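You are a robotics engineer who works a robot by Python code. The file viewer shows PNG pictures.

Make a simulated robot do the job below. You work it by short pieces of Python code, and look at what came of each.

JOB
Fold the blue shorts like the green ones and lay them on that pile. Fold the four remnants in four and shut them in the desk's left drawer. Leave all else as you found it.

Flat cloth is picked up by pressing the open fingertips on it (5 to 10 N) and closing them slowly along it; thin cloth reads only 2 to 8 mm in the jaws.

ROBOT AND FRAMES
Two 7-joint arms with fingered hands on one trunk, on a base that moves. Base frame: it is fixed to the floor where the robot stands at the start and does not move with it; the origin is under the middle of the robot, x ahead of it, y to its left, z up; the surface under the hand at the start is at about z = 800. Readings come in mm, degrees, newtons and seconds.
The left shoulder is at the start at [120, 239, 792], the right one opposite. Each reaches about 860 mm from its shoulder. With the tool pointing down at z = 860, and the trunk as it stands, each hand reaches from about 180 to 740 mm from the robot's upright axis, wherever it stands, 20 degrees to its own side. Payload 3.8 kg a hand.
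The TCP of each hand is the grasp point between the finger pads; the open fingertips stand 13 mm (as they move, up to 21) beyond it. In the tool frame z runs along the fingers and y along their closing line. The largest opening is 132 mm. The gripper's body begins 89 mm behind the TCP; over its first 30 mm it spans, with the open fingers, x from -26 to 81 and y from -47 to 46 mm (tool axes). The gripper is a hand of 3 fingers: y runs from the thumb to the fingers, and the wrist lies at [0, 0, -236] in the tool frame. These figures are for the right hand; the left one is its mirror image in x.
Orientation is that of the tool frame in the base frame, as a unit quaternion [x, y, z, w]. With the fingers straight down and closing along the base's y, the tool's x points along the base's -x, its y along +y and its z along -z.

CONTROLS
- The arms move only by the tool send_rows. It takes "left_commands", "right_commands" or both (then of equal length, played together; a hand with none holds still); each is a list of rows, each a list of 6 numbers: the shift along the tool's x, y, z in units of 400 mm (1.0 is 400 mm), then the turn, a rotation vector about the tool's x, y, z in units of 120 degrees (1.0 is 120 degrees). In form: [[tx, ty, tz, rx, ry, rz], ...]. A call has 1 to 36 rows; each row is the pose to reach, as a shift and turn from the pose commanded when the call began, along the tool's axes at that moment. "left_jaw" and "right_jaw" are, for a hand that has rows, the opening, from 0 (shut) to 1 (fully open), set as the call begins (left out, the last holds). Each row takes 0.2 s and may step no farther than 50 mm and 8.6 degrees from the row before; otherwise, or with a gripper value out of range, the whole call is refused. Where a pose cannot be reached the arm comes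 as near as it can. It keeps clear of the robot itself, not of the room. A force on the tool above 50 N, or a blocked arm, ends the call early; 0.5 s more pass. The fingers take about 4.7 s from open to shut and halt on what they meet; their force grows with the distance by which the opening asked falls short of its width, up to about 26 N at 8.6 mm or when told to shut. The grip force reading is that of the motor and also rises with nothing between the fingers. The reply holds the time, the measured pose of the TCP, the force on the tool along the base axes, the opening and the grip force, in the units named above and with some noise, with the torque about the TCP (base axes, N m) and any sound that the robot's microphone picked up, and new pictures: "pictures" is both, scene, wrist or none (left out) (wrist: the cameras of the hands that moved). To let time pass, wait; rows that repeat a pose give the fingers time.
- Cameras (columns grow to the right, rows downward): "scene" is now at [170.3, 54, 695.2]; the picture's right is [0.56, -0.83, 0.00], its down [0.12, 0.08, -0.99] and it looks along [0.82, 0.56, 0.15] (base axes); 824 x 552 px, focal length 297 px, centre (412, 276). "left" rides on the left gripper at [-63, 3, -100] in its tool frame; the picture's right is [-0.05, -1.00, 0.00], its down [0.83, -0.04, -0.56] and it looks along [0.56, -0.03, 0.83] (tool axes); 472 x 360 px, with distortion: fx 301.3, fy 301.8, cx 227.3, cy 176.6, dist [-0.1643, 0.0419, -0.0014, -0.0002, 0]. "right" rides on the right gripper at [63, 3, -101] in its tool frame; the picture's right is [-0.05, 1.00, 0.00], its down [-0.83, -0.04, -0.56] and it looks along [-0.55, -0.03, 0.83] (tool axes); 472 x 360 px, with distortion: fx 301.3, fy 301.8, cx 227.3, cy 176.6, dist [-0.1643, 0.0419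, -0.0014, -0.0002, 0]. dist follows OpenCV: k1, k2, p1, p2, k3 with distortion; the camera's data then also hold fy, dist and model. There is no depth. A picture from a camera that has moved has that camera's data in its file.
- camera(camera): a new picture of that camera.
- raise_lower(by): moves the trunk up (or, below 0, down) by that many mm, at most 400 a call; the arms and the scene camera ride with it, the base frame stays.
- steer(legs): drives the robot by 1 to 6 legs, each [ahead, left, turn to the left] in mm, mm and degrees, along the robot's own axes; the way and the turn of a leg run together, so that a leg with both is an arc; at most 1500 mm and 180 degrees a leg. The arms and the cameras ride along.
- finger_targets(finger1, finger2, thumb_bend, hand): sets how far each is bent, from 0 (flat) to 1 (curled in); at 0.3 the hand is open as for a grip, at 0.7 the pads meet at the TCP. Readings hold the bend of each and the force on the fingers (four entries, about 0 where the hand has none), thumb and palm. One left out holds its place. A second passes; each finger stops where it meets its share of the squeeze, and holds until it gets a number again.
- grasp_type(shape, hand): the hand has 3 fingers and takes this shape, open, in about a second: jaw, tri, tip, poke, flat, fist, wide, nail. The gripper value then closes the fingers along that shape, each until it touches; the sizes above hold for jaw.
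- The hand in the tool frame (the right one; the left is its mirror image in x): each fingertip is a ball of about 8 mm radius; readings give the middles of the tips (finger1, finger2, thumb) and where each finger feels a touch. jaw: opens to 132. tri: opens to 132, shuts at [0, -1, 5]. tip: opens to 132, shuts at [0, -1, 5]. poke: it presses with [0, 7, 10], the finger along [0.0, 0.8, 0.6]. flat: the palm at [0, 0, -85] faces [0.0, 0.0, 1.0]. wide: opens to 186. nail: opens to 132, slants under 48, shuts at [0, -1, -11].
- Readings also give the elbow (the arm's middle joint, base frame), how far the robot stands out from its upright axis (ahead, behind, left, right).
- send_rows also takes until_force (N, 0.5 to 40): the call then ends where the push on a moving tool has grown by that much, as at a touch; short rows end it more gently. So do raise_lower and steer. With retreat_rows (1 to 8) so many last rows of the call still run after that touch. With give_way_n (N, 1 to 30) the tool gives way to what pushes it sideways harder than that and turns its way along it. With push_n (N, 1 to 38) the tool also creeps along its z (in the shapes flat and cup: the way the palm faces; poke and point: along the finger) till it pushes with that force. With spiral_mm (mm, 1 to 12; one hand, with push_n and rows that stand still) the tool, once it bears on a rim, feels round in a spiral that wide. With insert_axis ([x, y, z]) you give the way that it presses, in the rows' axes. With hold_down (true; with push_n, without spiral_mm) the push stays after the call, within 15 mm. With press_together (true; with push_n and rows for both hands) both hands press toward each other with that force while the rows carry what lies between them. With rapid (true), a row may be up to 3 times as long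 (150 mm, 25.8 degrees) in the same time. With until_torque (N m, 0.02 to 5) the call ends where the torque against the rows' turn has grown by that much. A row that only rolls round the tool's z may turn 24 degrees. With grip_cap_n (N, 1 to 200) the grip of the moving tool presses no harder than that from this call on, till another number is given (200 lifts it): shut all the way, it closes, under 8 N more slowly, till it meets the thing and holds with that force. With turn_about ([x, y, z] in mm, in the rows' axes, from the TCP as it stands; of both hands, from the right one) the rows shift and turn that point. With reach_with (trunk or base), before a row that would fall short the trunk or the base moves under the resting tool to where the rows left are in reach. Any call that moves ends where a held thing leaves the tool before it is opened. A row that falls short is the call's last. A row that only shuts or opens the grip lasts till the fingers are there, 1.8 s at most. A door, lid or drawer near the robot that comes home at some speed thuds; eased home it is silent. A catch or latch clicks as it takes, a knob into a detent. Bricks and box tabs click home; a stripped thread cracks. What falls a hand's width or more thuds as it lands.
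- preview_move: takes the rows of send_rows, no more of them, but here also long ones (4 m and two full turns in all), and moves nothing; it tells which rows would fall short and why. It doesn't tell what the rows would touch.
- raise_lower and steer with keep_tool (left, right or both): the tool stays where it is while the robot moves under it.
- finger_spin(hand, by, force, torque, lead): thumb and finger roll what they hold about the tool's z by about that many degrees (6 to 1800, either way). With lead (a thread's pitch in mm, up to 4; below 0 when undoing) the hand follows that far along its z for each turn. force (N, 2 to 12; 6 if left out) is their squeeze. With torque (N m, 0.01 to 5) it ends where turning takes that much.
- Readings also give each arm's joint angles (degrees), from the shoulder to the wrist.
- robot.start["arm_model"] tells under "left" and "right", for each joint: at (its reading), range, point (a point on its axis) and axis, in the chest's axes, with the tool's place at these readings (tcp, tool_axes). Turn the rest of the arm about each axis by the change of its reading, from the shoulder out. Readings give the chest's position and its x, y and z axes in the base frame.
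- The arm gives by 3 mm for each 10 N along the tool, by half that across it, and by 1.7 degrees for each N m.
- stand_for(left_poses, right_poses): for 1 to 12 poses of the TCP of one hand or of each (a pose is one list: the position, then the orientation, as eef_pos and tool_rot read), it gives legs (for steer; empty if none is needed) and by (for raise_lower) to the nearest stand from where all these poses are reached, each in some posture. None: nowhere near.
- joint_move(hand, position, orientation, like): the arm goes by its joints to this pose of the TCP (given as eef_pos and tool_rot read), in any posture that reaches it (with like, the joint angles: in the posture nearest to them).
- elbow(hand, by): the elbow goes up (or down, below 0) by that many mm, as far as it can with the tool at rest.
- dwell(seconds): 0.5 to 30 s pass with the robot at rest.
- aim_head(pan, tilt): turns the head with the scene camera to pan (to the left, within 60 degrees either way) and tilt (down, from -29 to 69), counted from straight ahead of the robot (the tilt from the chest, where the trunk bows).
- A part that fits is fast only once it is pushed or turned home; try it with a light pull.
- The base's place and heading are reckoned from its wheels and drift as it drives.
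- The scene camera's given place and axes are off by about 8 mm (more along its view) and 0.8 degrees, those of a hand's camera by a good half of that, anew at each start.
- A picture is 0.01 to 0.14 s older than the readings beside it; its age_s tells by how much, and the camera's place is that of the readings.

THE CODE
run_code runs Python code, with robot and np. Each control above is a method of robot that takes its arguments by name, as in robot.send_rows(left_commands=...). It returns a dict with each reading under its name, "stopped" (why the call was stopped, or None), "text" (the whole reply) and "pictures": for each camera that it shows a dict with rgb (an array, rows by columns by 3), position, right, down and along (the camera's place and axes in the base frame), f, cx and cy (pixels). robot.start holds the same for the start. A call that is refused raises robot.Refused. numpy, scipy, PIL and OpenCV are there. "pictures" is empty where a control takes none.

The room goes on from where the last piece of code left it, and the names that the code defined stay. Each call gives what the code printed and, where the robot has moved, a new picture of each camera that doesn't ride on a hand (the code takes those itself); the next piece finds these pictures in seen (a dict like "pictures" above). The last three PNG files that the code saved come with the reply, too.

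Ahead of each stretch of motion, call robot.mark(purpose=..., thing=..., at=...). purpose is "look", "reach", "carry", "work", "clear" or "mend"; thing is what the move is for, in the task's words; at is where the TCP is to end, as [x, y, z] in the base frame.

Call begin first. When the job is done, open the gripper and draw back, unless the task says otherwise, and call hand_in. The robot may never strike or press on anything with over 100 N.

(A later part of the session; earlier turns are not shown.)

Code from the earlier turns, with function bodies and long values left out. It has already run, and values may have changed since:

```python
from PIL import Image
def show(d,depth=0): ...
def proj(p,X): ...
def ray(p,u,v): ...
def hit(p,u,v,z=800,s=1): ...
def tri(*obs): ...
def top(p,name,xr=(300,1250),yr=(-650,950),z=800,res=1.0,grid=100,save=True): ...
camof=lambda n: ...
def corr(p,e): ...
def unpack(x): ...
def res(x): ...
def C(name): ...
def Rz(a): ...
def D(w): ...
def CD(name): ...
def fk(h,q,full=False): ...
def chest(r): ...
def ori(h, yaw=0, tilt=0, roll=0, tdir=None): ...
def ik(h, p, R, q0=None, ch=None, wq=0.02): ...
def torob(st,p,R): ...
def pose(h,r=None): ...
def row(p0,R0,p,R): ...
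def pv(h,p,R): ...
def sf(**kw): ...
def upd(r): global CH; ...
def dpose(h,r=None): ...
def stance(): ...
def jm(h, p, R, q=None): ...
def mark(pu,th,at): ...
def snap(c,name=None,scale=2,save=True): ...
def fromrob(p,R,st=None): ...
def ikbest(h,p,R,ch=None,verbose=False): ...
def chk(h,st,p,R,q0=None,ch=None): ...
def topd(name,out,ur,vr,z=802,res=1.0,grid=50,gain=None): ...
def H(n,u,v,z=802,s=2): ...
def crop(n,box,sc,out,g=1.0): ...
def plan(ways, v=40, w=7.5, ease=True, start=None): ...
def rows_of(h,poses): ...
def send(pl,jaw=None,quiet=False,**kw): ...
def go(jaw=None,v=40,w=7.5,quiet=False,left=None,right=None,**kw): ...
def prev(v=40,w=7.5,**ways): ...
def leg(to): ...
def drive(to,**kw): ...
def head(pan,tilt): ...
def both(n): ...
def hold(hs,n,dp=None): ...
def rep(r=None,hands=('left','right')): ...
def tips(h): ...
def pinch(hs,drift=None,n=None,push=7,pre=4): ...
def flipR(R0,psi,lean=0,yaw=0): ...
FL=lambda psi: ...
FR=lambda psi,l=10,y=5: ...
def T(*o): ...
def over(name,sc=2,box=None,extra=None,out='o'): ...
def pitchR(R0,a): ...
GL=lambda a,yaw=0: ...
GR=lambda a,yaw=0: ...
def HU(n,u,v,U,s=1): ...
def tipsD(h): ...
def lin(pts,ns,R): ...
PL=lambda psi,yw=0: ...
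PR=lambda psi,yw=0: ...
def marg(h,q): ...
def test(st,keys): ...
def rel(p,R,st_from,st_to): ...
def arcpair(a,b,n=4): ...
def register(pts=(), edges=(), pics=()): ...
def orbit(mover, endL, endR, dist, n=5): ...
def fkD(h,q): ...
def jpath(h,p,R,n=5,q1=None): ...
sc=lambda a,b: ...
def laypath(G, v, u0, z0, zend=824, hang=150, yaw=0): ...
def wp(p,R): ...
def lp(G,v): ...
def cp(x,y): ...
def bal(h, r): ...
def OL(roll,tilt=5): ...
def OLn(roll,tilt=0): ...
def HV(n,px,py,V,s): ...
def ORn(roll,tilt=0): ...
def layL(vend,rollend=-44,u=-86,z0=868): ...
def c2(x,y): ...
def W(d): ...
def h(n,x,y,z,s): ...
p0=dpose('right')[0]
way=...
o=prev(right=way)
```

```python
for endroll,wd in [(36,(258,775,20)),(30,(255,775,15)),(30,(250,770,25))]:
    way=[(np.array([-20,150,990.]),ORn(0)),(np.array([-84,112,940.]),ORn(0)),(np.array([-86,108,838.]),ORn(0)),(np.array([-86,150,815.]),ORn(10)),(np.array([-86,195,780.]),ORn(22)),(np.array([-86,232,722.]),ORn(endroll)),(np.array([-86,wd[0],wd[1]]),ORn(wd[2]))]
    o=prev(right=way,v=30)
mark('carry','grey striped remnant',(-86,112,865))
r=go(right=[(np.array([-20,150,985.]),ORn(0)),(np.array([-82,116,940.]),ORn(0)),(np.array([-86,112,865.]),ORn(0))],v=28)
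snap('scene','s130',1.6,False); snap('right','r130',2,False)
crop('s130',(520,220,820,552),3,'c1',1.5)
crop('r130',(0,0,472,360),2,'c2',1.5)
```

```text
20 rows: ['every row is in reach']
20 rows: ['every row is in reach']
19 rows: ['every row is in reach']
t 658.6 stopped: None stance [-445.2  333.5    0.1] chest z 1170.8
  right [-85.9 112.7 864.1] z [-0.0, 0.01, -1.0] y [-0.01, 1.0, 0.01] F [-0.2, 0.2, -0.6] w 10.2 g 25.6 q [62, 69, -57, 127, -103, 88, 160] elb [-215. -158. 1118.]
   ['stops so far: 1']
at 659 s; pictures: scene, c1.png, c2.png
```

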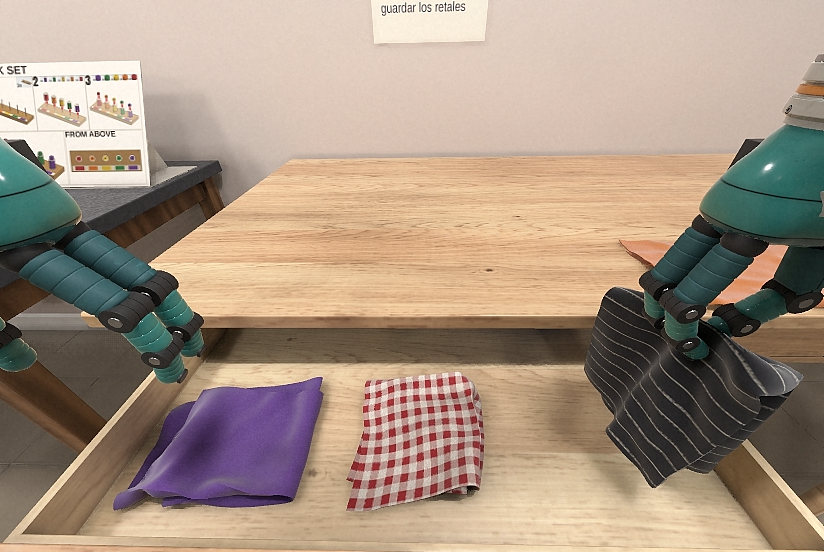

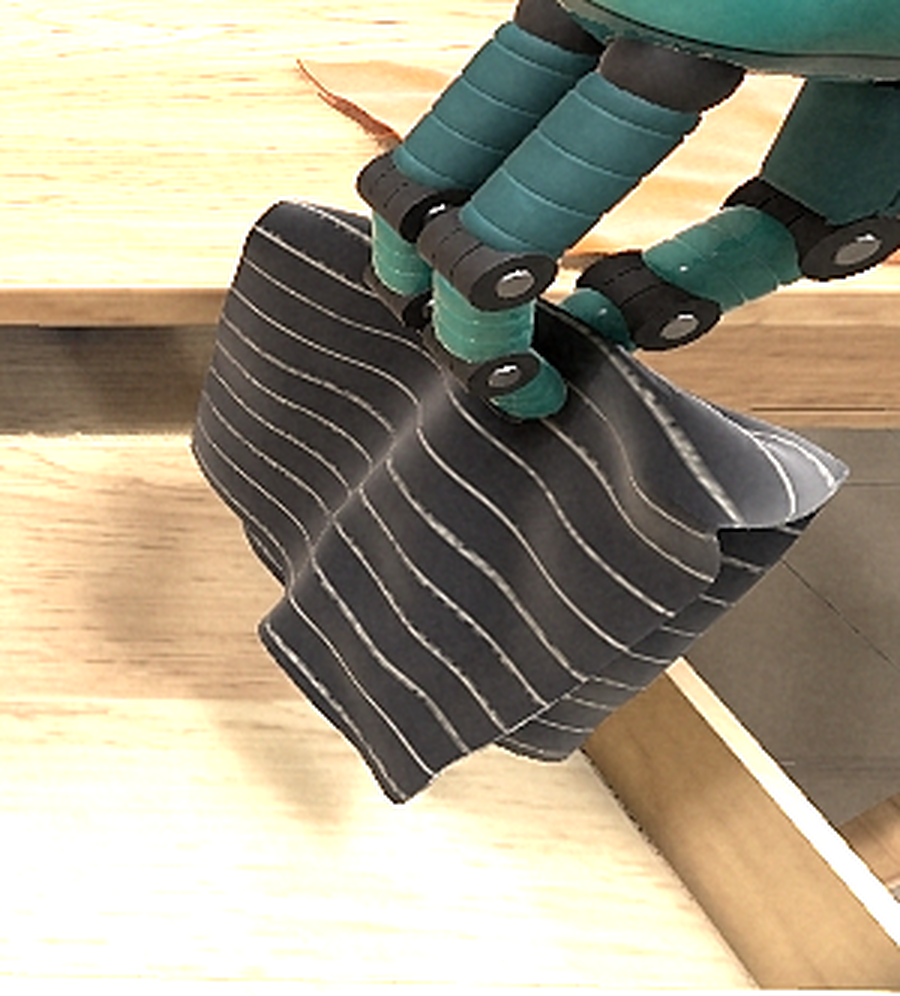

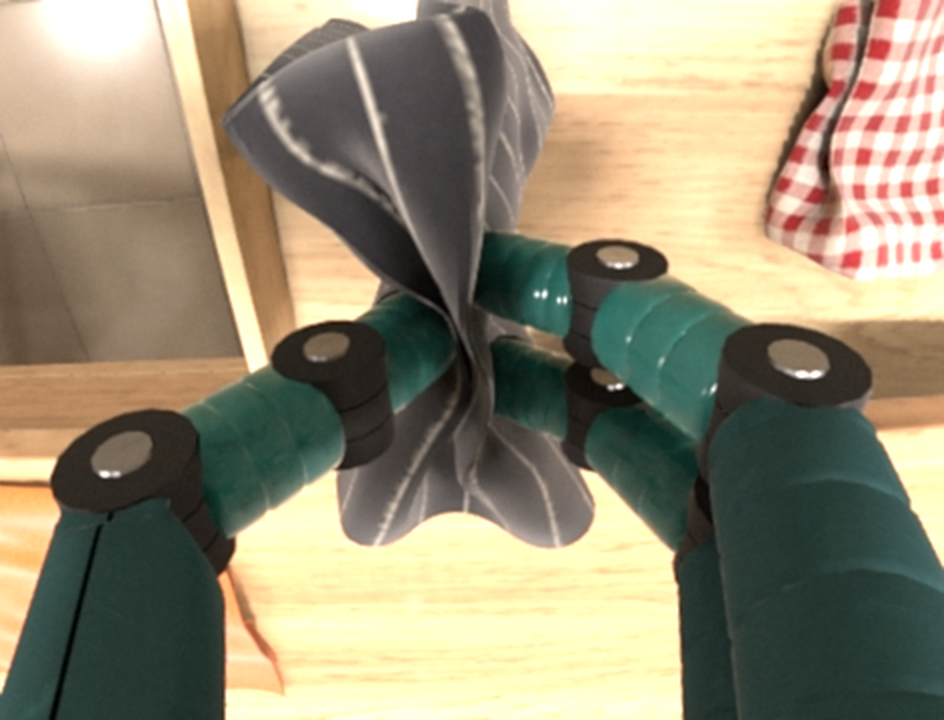

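```python
way=[(np.array([-86,96,838.]),ORn(0)),(np.array([-86,122,822.]),ORn(6)),(np.array([-86,163,795.]),ORn(16)),(np.array([-86,201,760.]),ORn(26)),(np.array([-86,228,726.]),ORn(33))]
o=prev(right=way,v=16)
if 'every row' in o['text'][:60]:
    mark('carry','grey striped remnant',(-86,228,726))
    r=go(right=way,v=16)
    print(tipsD('right'))
    snap('scene','s131',1.6,False); snap('right','r131',2,False)
    crop('s131',(440,300,740,552),3.5,'c1',1.5)
    crop('r131',(0,0,472,360),2,'c2',1.5)
```

```text
14 rows: ['every row is in reach']
t 662.5 stopped: None stance [-445.2  333.5    0.1] chest z 1171.1
  right [-85.3 227.5 725.4] z [-0.0, -0.55, -0.84] y [0.0, 0.84, -0.55] F [-0.6, -0.4, 0.1] w 10.2 g 25.9 q [64, 19, -77, 88, -130, 114, 172] elb [-147.   72.  986.]
   ['stops so far: 1']
[[-97.1 232.3 718.7]
 [-73.4 232.5 718.1]
 [-85.4 219.1 728.4]]
at 663 s; pictures: scene, c1.png, c2.png
```

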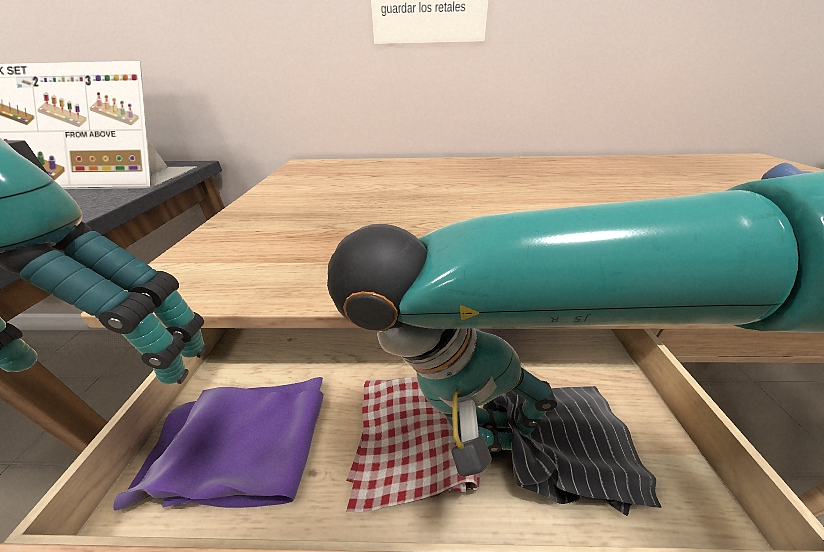

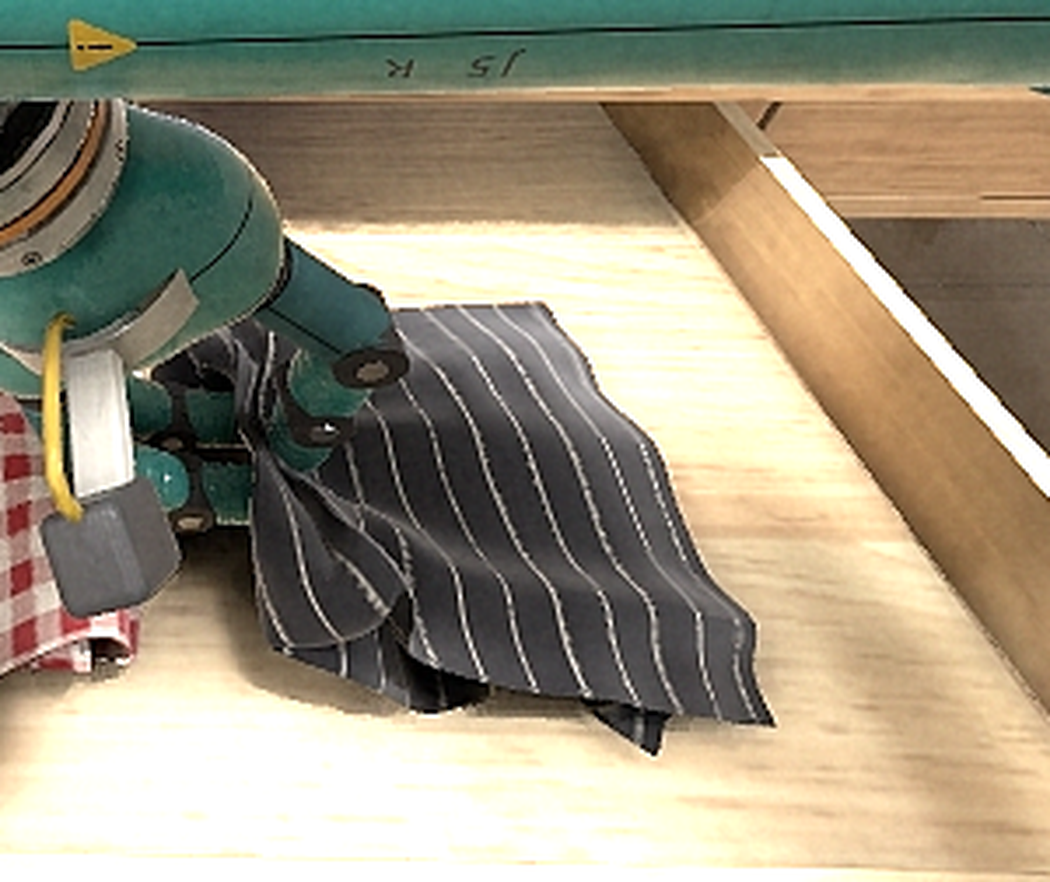

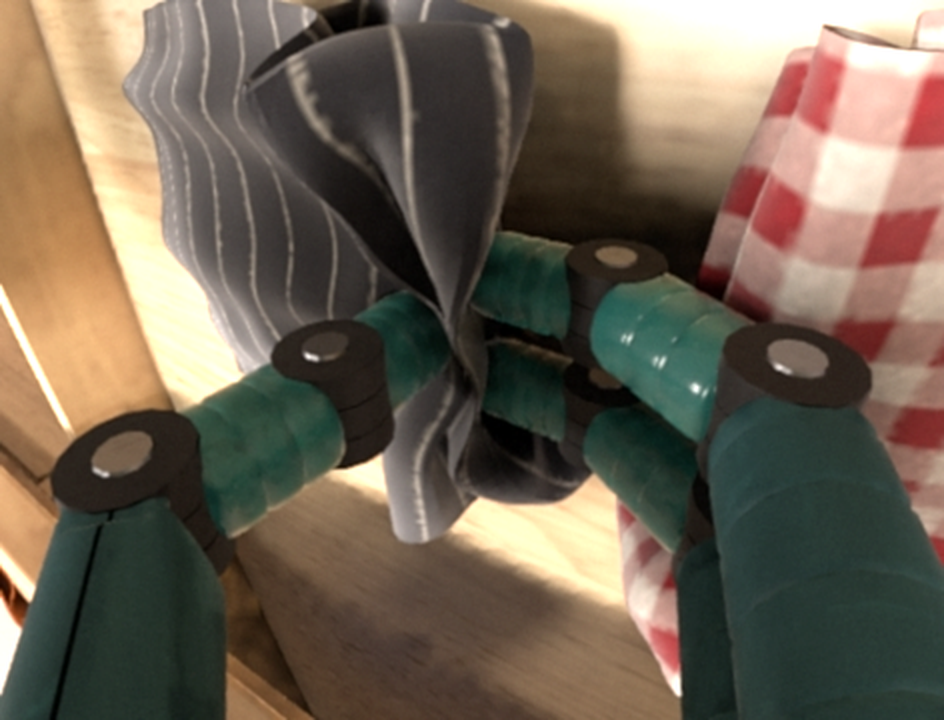

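```python
topd('s131','t1',(-200,60),(0,320),z=705,res=0.3)
am=robot.start['arm_model']['right']; print([j['range'] for j in (am['joints'] if 'joints' in am else am)] if not isinstance(am,dict) or 'joints' in am else am.keys())
for w_ in [[(np.array([-86,240,722.]),ORn(38))],[(np.array([-86,238,722.]),ORn(45))],[(np.array([-86,240,722.]),ORn(36)),(np.array([-86,262,745.]),ORn(30)),(np.array([-86,262,800.]),ORn(10))]]:
    prev(right=w_,v=10,w=4)
```

```text
dict_keys(['at', 'range', 'point', 'axis', 'slides', 'tcp', 'tool_axes'])
3 rows: ['every row is in reach']
4 rows: ['right hand would fall short: row 3, 4 (row 3: joint 6, 7 at its end (1 is at the shoulder); short by 4.0 mm and 4.0 degrees; another posture of the arm reaches the last pose; with reach_with the robot looks for a place from which the rows are in reach)']
12 rows: ['every row is in reach']
at 663 s; pictures: scene, t1.png
```

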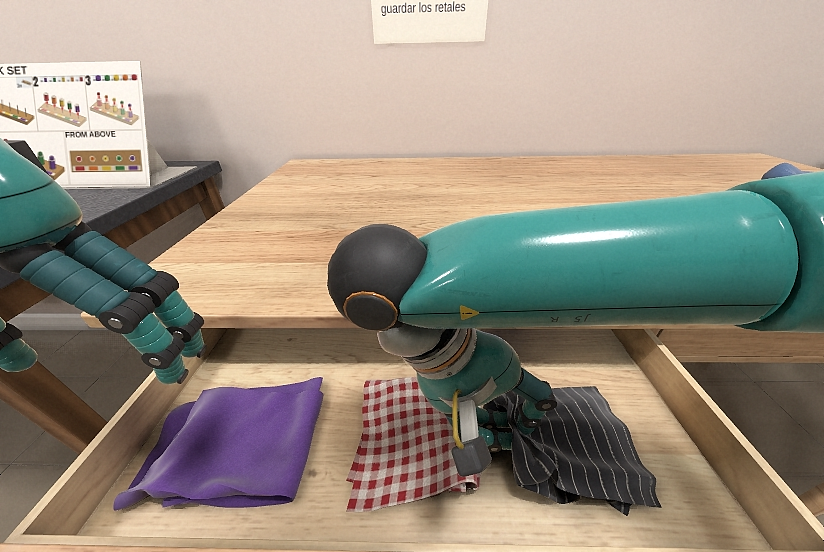

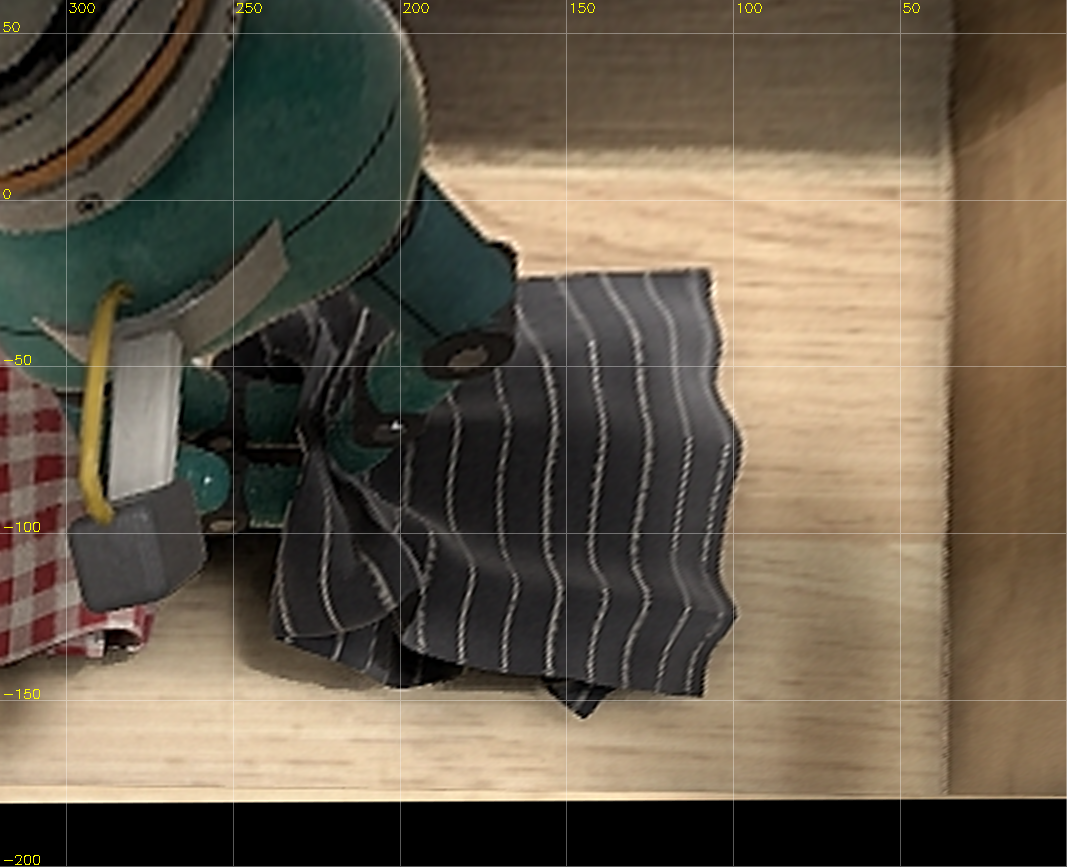

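```python
way=[(np.array([-86,240,740.]),ORn(31)),(np.array([-86,260,742.]),ORn(29))]
o=prev(right=way+[(np.array([-86,272,770.]),ORn(18)),(np.array([-86,262,820.]),ORn(5))],v=10,w=4)
if 'every row' in o['text'][:60]:
    mark('carry','grey striped remnant',(-86,260,742))
    r=go(right=way,v=10,w=4)
    snap('scene','s132',1.6,False); snap('right','r132',2,False)
    crop('s132',(420,300,720,552),3.5,'c1',1.5)
    crop('r132',(0,0,472,360),2,'c2',1.5)
    topd('s132','t1',(-200,60),(0,320),z=705,res=0.3)
```

```text
14 rows: ['every row is in reach']
t 664.0 stopped: None stance [-445.2  333.5    0.1] chest z 1170.7
  right [-86.1 260.5 743. ] z [0.0, -0.49, -0.87] y [0.0, 0.87, -0.49] F [-0.6, -0.3, -0.2] w 10.2 g 25.7 q [65, 17, -73, 90, -129, 115, 173] elb [-145.   84.  986.]
   ['stops so far: 1']
at 664 s; pictures: scene, c1.png, c2.png, t1.png
```

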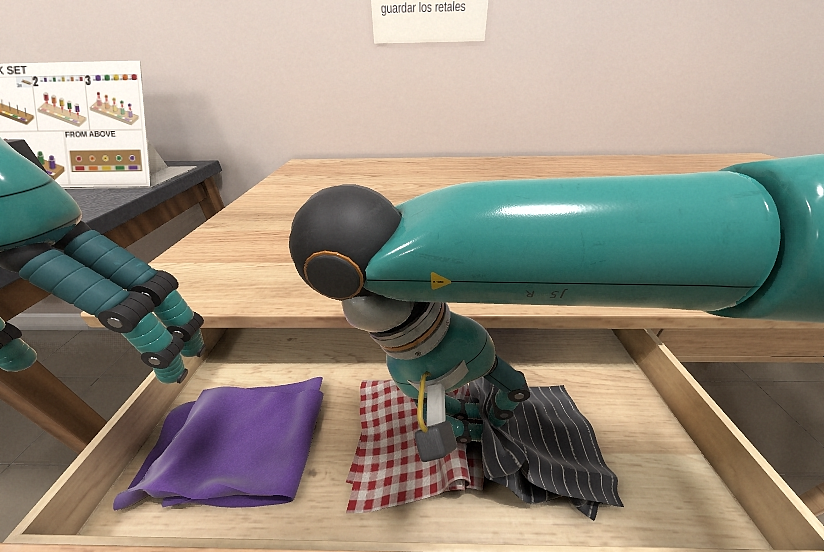

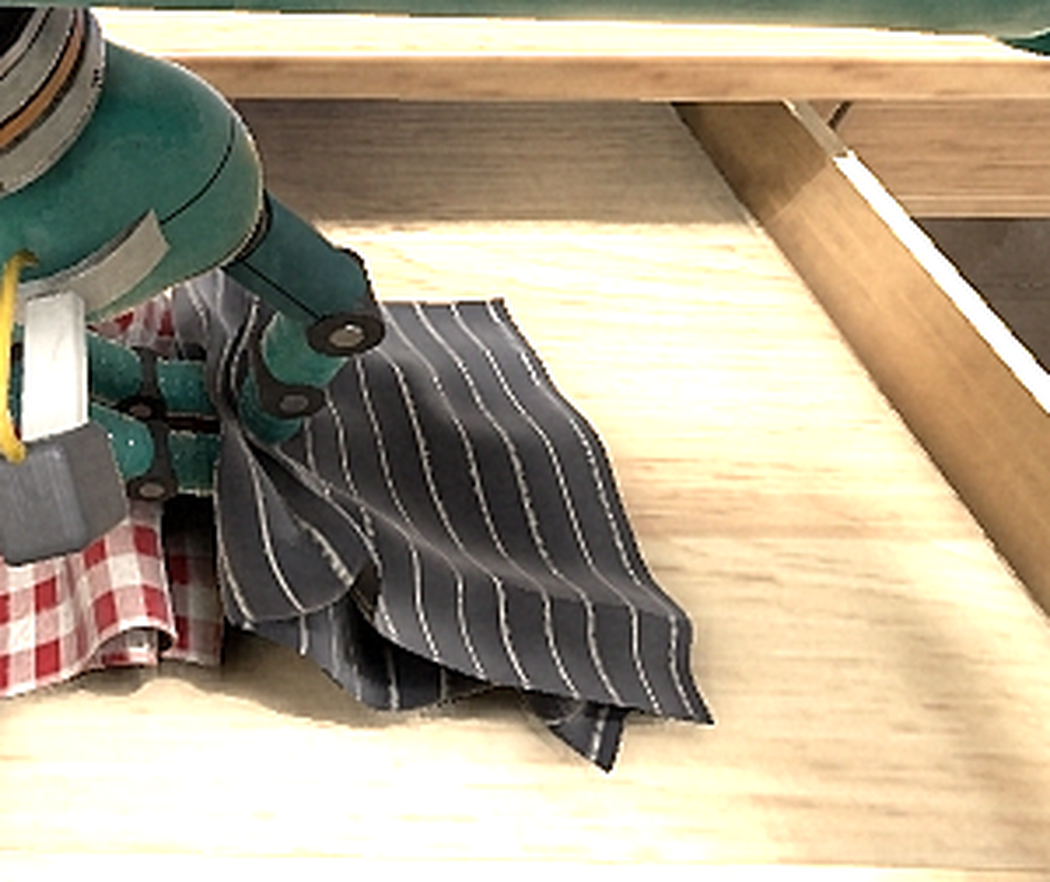

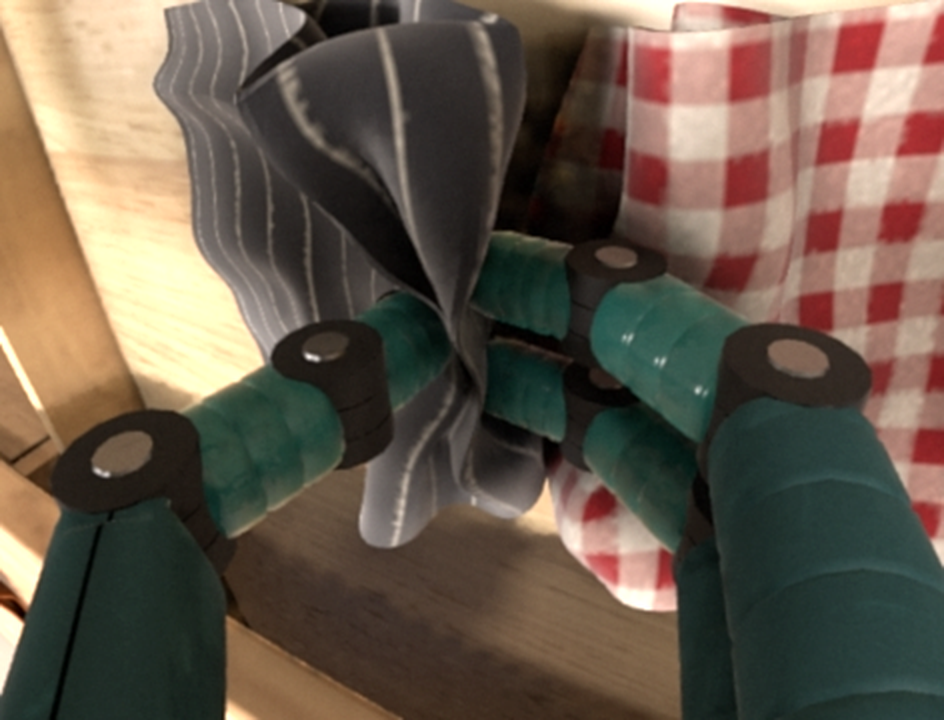

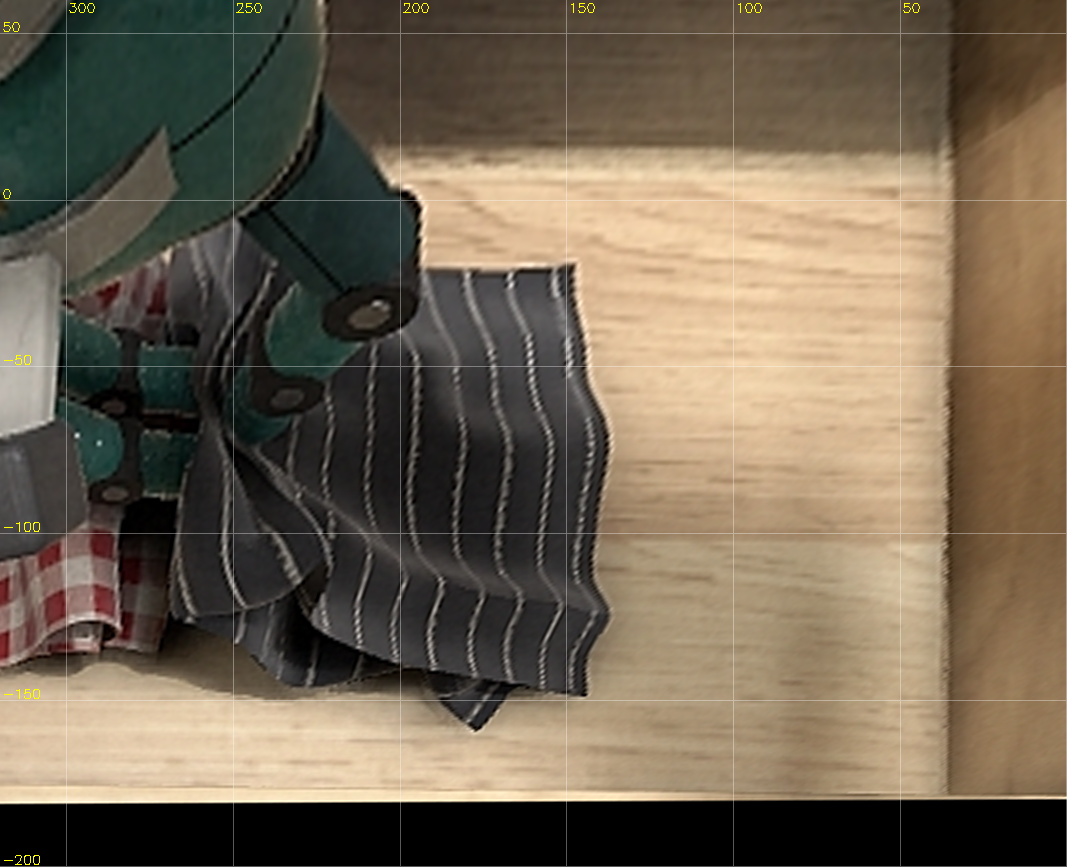

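```python
w1=[(np.array([-86,252,729.]),ORn(32))]
r=go(right=w1,v=8,w=4,quiet=True)
mark('clear','grey striped remnant',(-80,250,830))
r=send({'right':lin([dpose('right')[0],[-86,250,737]],[5],ORn(32))},jaw=dict(right=30),quiet=True)
snap('right','r133a',2,False)
way=[(np.array([-86,266,762.]),ORn(26)),(np.array([-84,262,800.]),ORn(10)),(np.array([-80,240,840.]),ORn(0))]
o=prev(right=way,v=14,w=5)
r=go(right=way,v=14,w=5)
snap('scene','s133',1.6,False); snap('right','r133',2,False)
crop('s133',(340,300,680,552),3.2,'c1',1.5)
crop('r133',(0,0,472,360),2,'c2',1.5)
topd('s133','t1',(-200,60),(100,440),z=705,res=0.3)
```

```text
10 rows: ['every row is in reach']
t 669.5 stopped: None stance [-445.2  333.5    0.1] chest z 1171.4
  right [-80.8 240.6 840.4] z [0.01, -0.01, -1.0] y [-0.01, 1.0, -0.01] F [0.1, 0.3, -0.5] w 29.2 g 0.1 q [57, 38, -50, 117, -118, 107, 168] elb [-167.  -36. 1005.]
   ['stops so far: 1']
at 670 s; pictures: scene, c1.png, c2.png, t1.png
```

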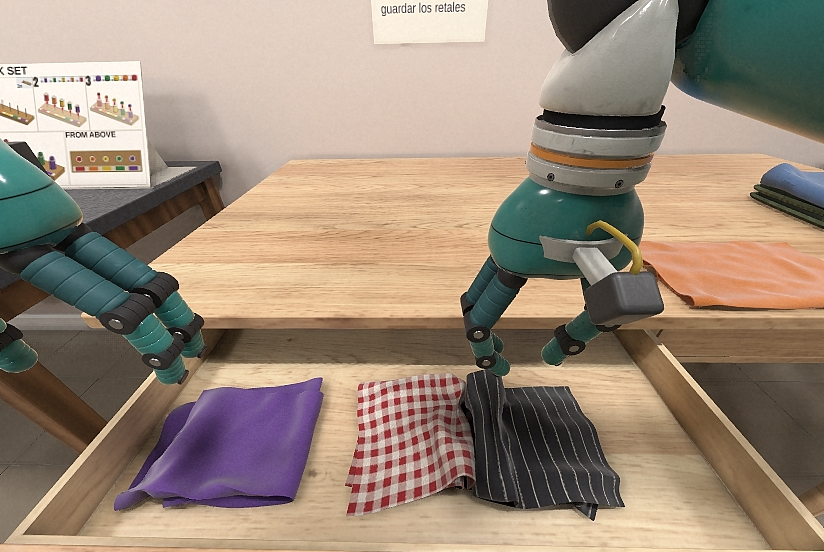

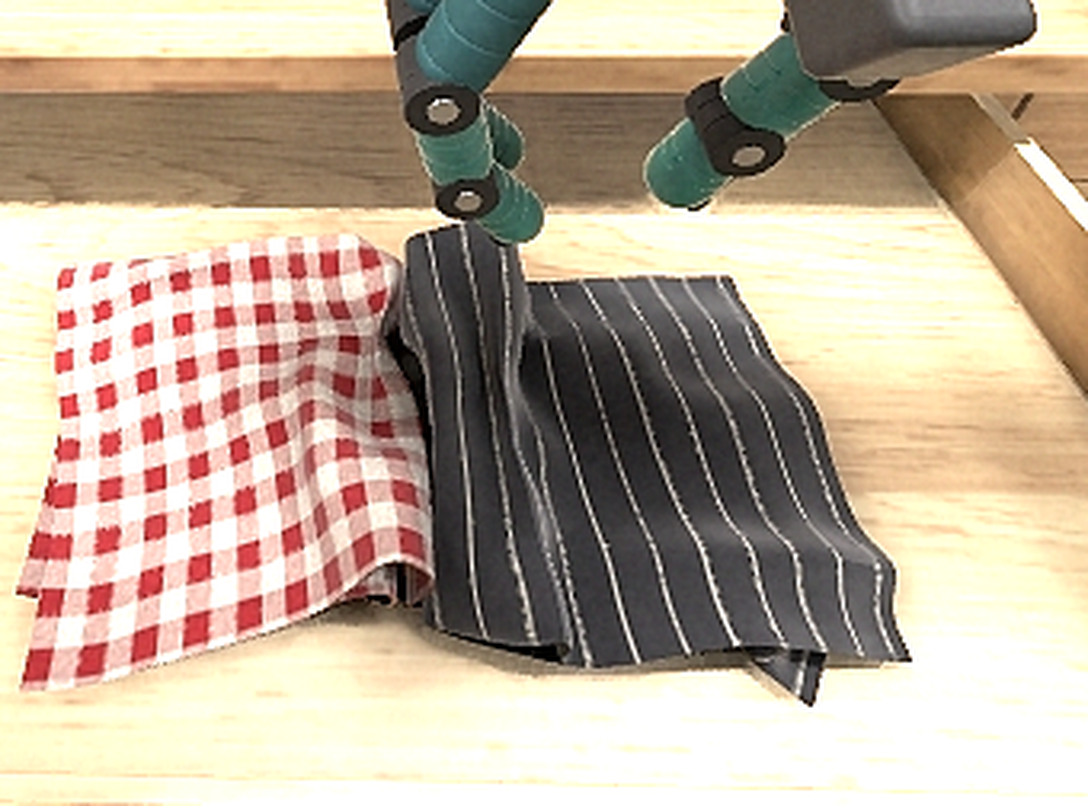

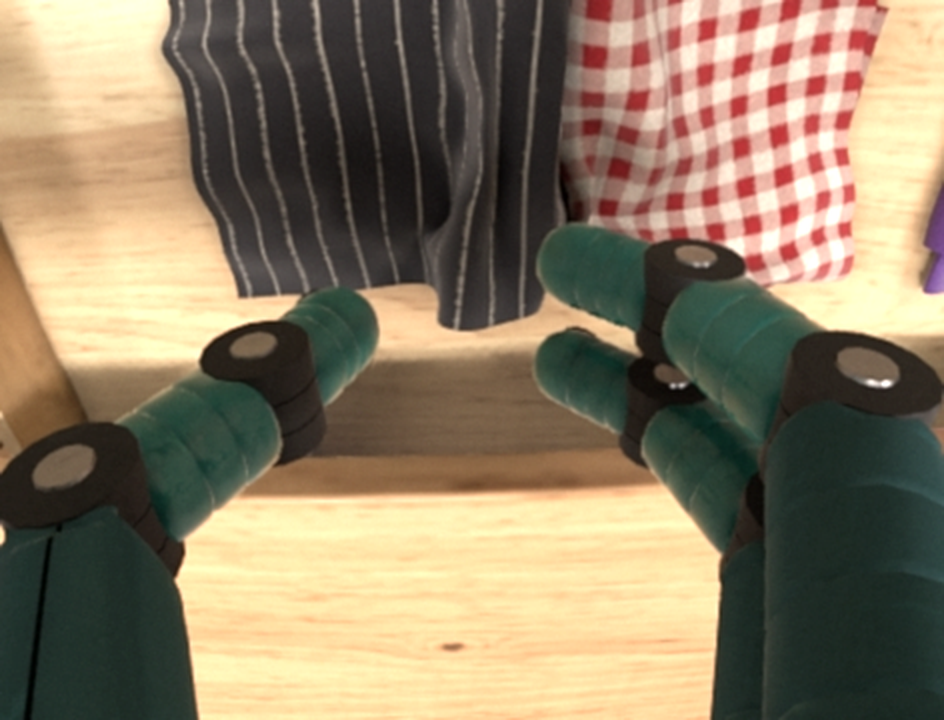

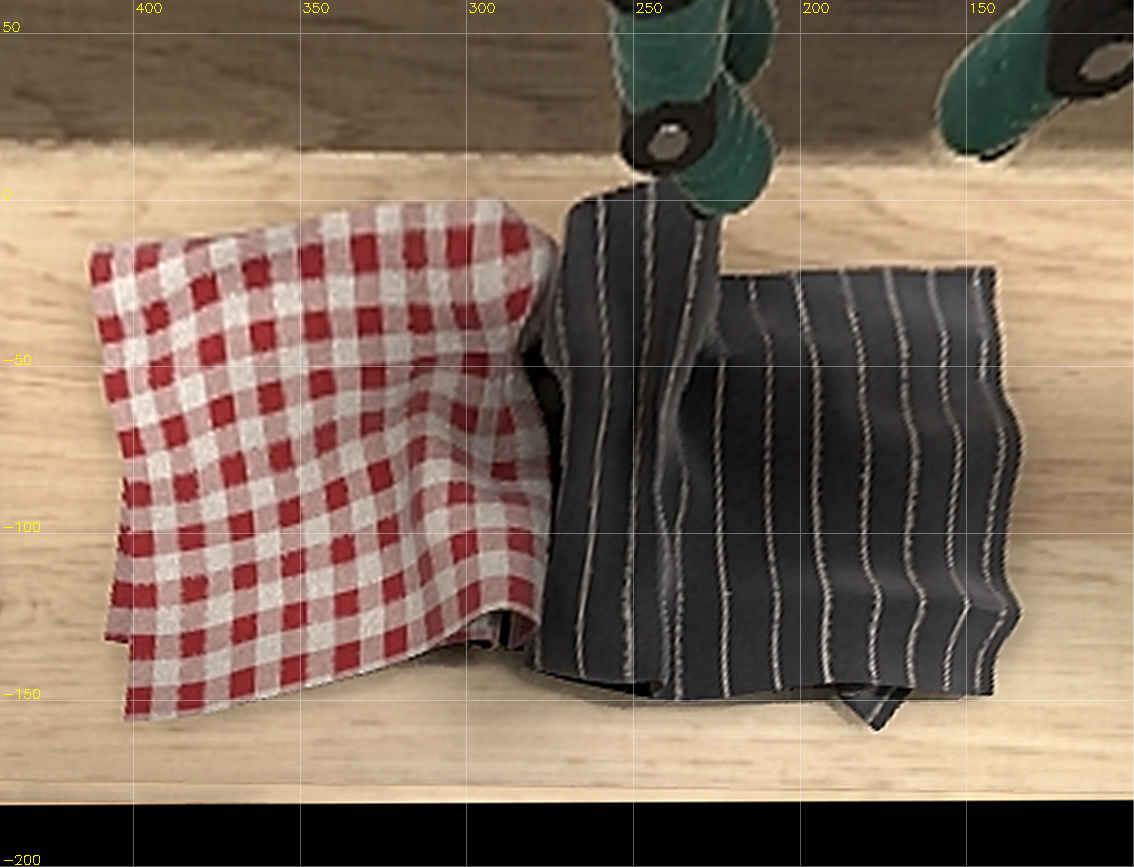

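```python
way=[(np.array([-20,130,875.]),ORn(0)),(np.array([100,-115,880.]),ORn(0)),(np.array([108,-125,810.]),ORn(0)),(np.array([108,-140,810.]),ORn(0)),(np.array([100,-135,900.]),ORn(0)),(np.array([70,-120,975.]),ORn(0)),(np.array([-80,80,940.]),ORn(0)),(np.array([-86,60,820.]),ORn(0)),(np.array([-86,170,735.]),ORn(40))]
o=prev(right=way,v=45)
print(CD('s133')['position'])
```

```text
30 rows: ['right hand would fall short: row 30 (row 30: joint 6, 7 at its end (1 is at the shoulder); short by 7.0 mm and 1.0 degrees; another posture of the arm reaches the last pose; with reach_with the robot looks for a place from which the rows are in reach)']
[-252.9  334.9 1044.6]
at 670 s; pictures: scene
```

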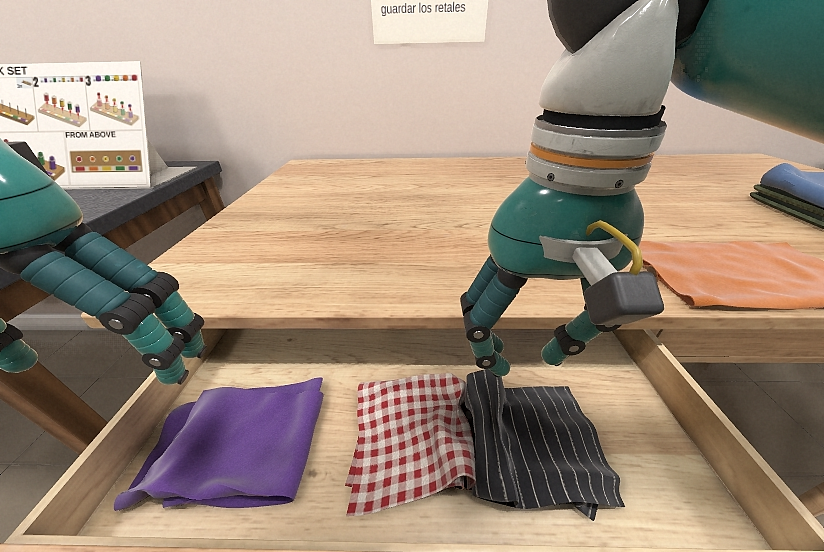

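```python
mark('reach','orange remnant',(100,-122,905))
r=go(right=[(np.array([-20,130,885.]),ORn(0)),(np.array([100,-122,905.]),ORn(0))],jaw=dict(right=66),v=40)
head(-25,35)
snap('scene','s134',1.6,True); snap('right','r134',2,True)
topd('r134','t3',(0,240),(-300,50),z=806,res=0.35)
```

```text
t 672.4 stopped: None stance [-445.2  333.5    0.1] chest z 1170.8
  right [  99.8 -122.8  903.4] z [-0.0, 0.01, -1.0] y [-0.0, 1.0, 0.01] F [-0.3, 0.2, -0.2] w 65.6 g 0.0 q [64, 65, -40, 65, -103, 95, 100] elb [-198. -145. 1122.]
   ['stops so far: 1']
at 674 s; pictures: scene, s134.png, r134.png, t3.png
```

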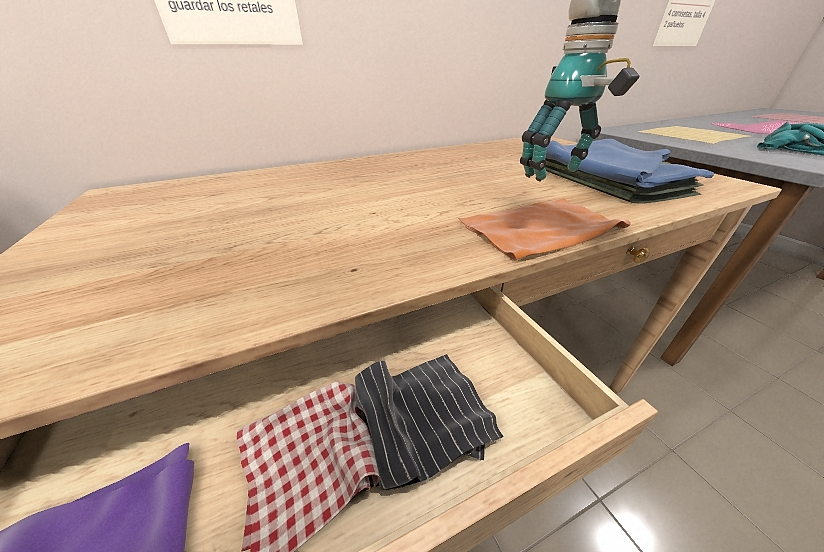

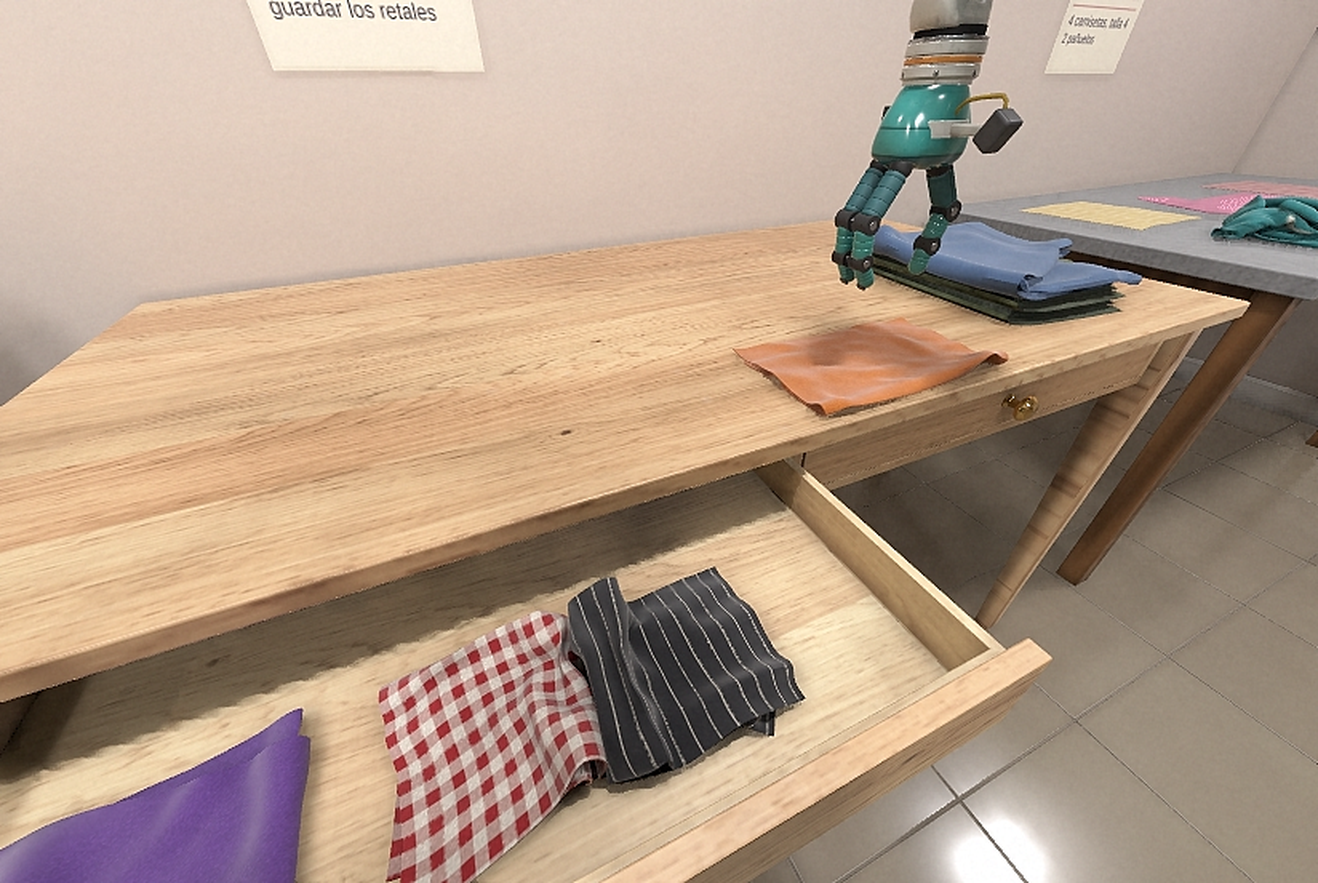

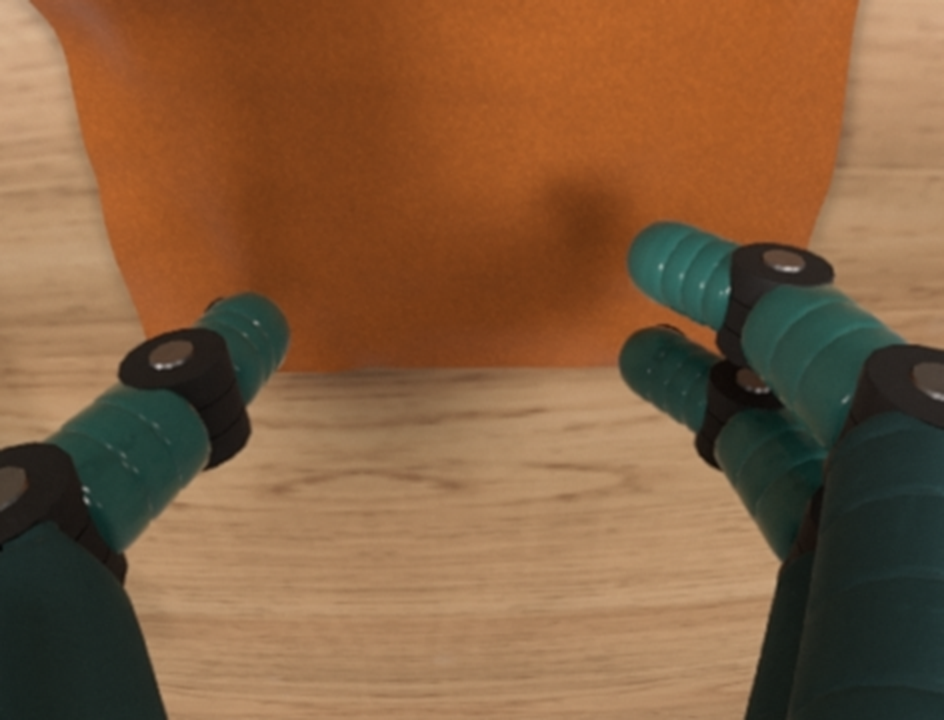

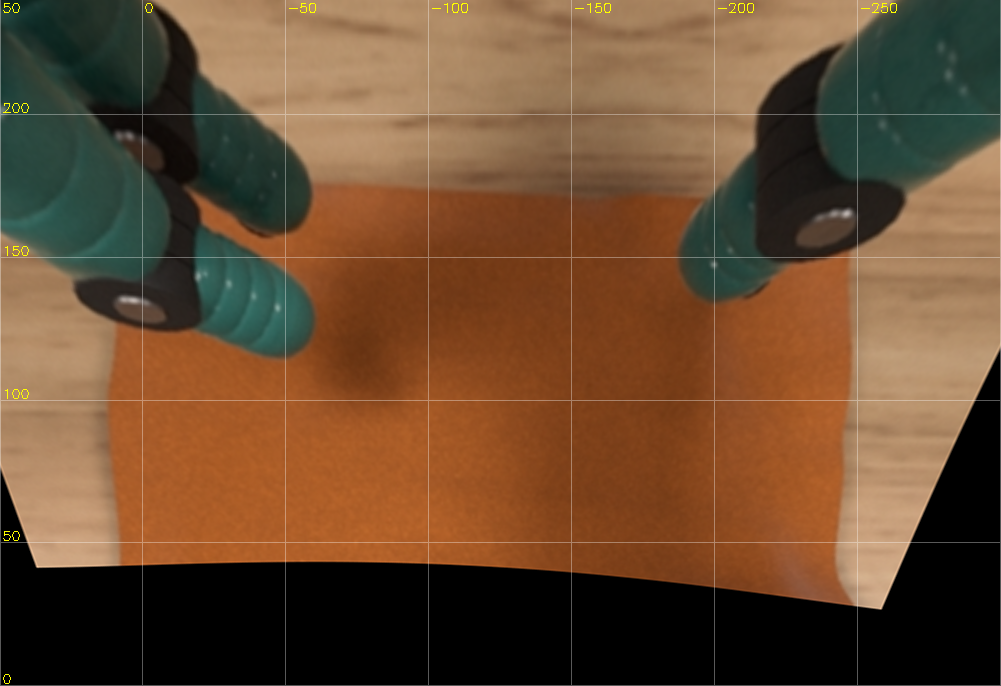

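```python
mark('reach','orange remnant',(98,-120,812))
r=go(right=[(np.array([98,-120.5,817.]),ORn(0))],v=20,quiet=True)
r=send(hold(['right'],4),push_n=8); print(tipsD('right'))
snap('right','r135a',2,False); snap('scene','s135a',1.6,False)
mark('work','orange remnant',(98,-134,812))
r=send(hold(['right'],5,dict(right=[0,-13,0])),jaw=dict(right=43),push_n=8); print(tipsD('right'))
snap('scene','s135',1.6,False); snap('right','r135',2,False)
a=crop('s135a',(440,150,660,280),5,None,1.2); b=crop('s135',(440,150,660,280),5,None,1.2)
mm_=Image.new('RGB',(a.width,a.height*2)); mm_.paste(a,(0,0)); mm_.paste(b,(0,a.height)); mm_.save('c1.png')
crop('r135',(0,0,472,360),2,'c2',1.3)
```

```text
t 676.2 stopped: None stance [-445.2  333.5    0.1] chest z 1171.0
  right [  98.1 -120.7  813.8] z [0.0, 0.01, -1.0] y [-0.0, 1.0, 0.01] F [-1.6, 0.2, 9.6] w 66.0 g 0.0 q [58, 60, -42, 60, -106, 85, 97] elb [-199. -134. 1083.]
   ['stops so far: 1']
[[  85.2  -81.   808.8]
 [ 110.5  -79.3  809.1]
 [  98.4 -163.   809.4]]
t 677.7 stopped: None stance [-445.2  333.5    0.1] chest z 1171.0
  right [  98.2 -132.6  811.8] z [-0.0, 0.0, -1.0] y [-0.0, 1.0, 0.0] F [-0.2, 1.6, 10.9] w 21.4 g 1.7 q [59, 60, -43, 57, -106, 85, 95] elb [-197. -132. 1084.]
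   ['stops so far: 1']
[[  85.4 -119.3  809.2]
 [ 110.6 -118.1  808.9]
 [  98.6 -144.9  811.1]]
at 678 s; pictures: scene, c1.png, c2.png
```

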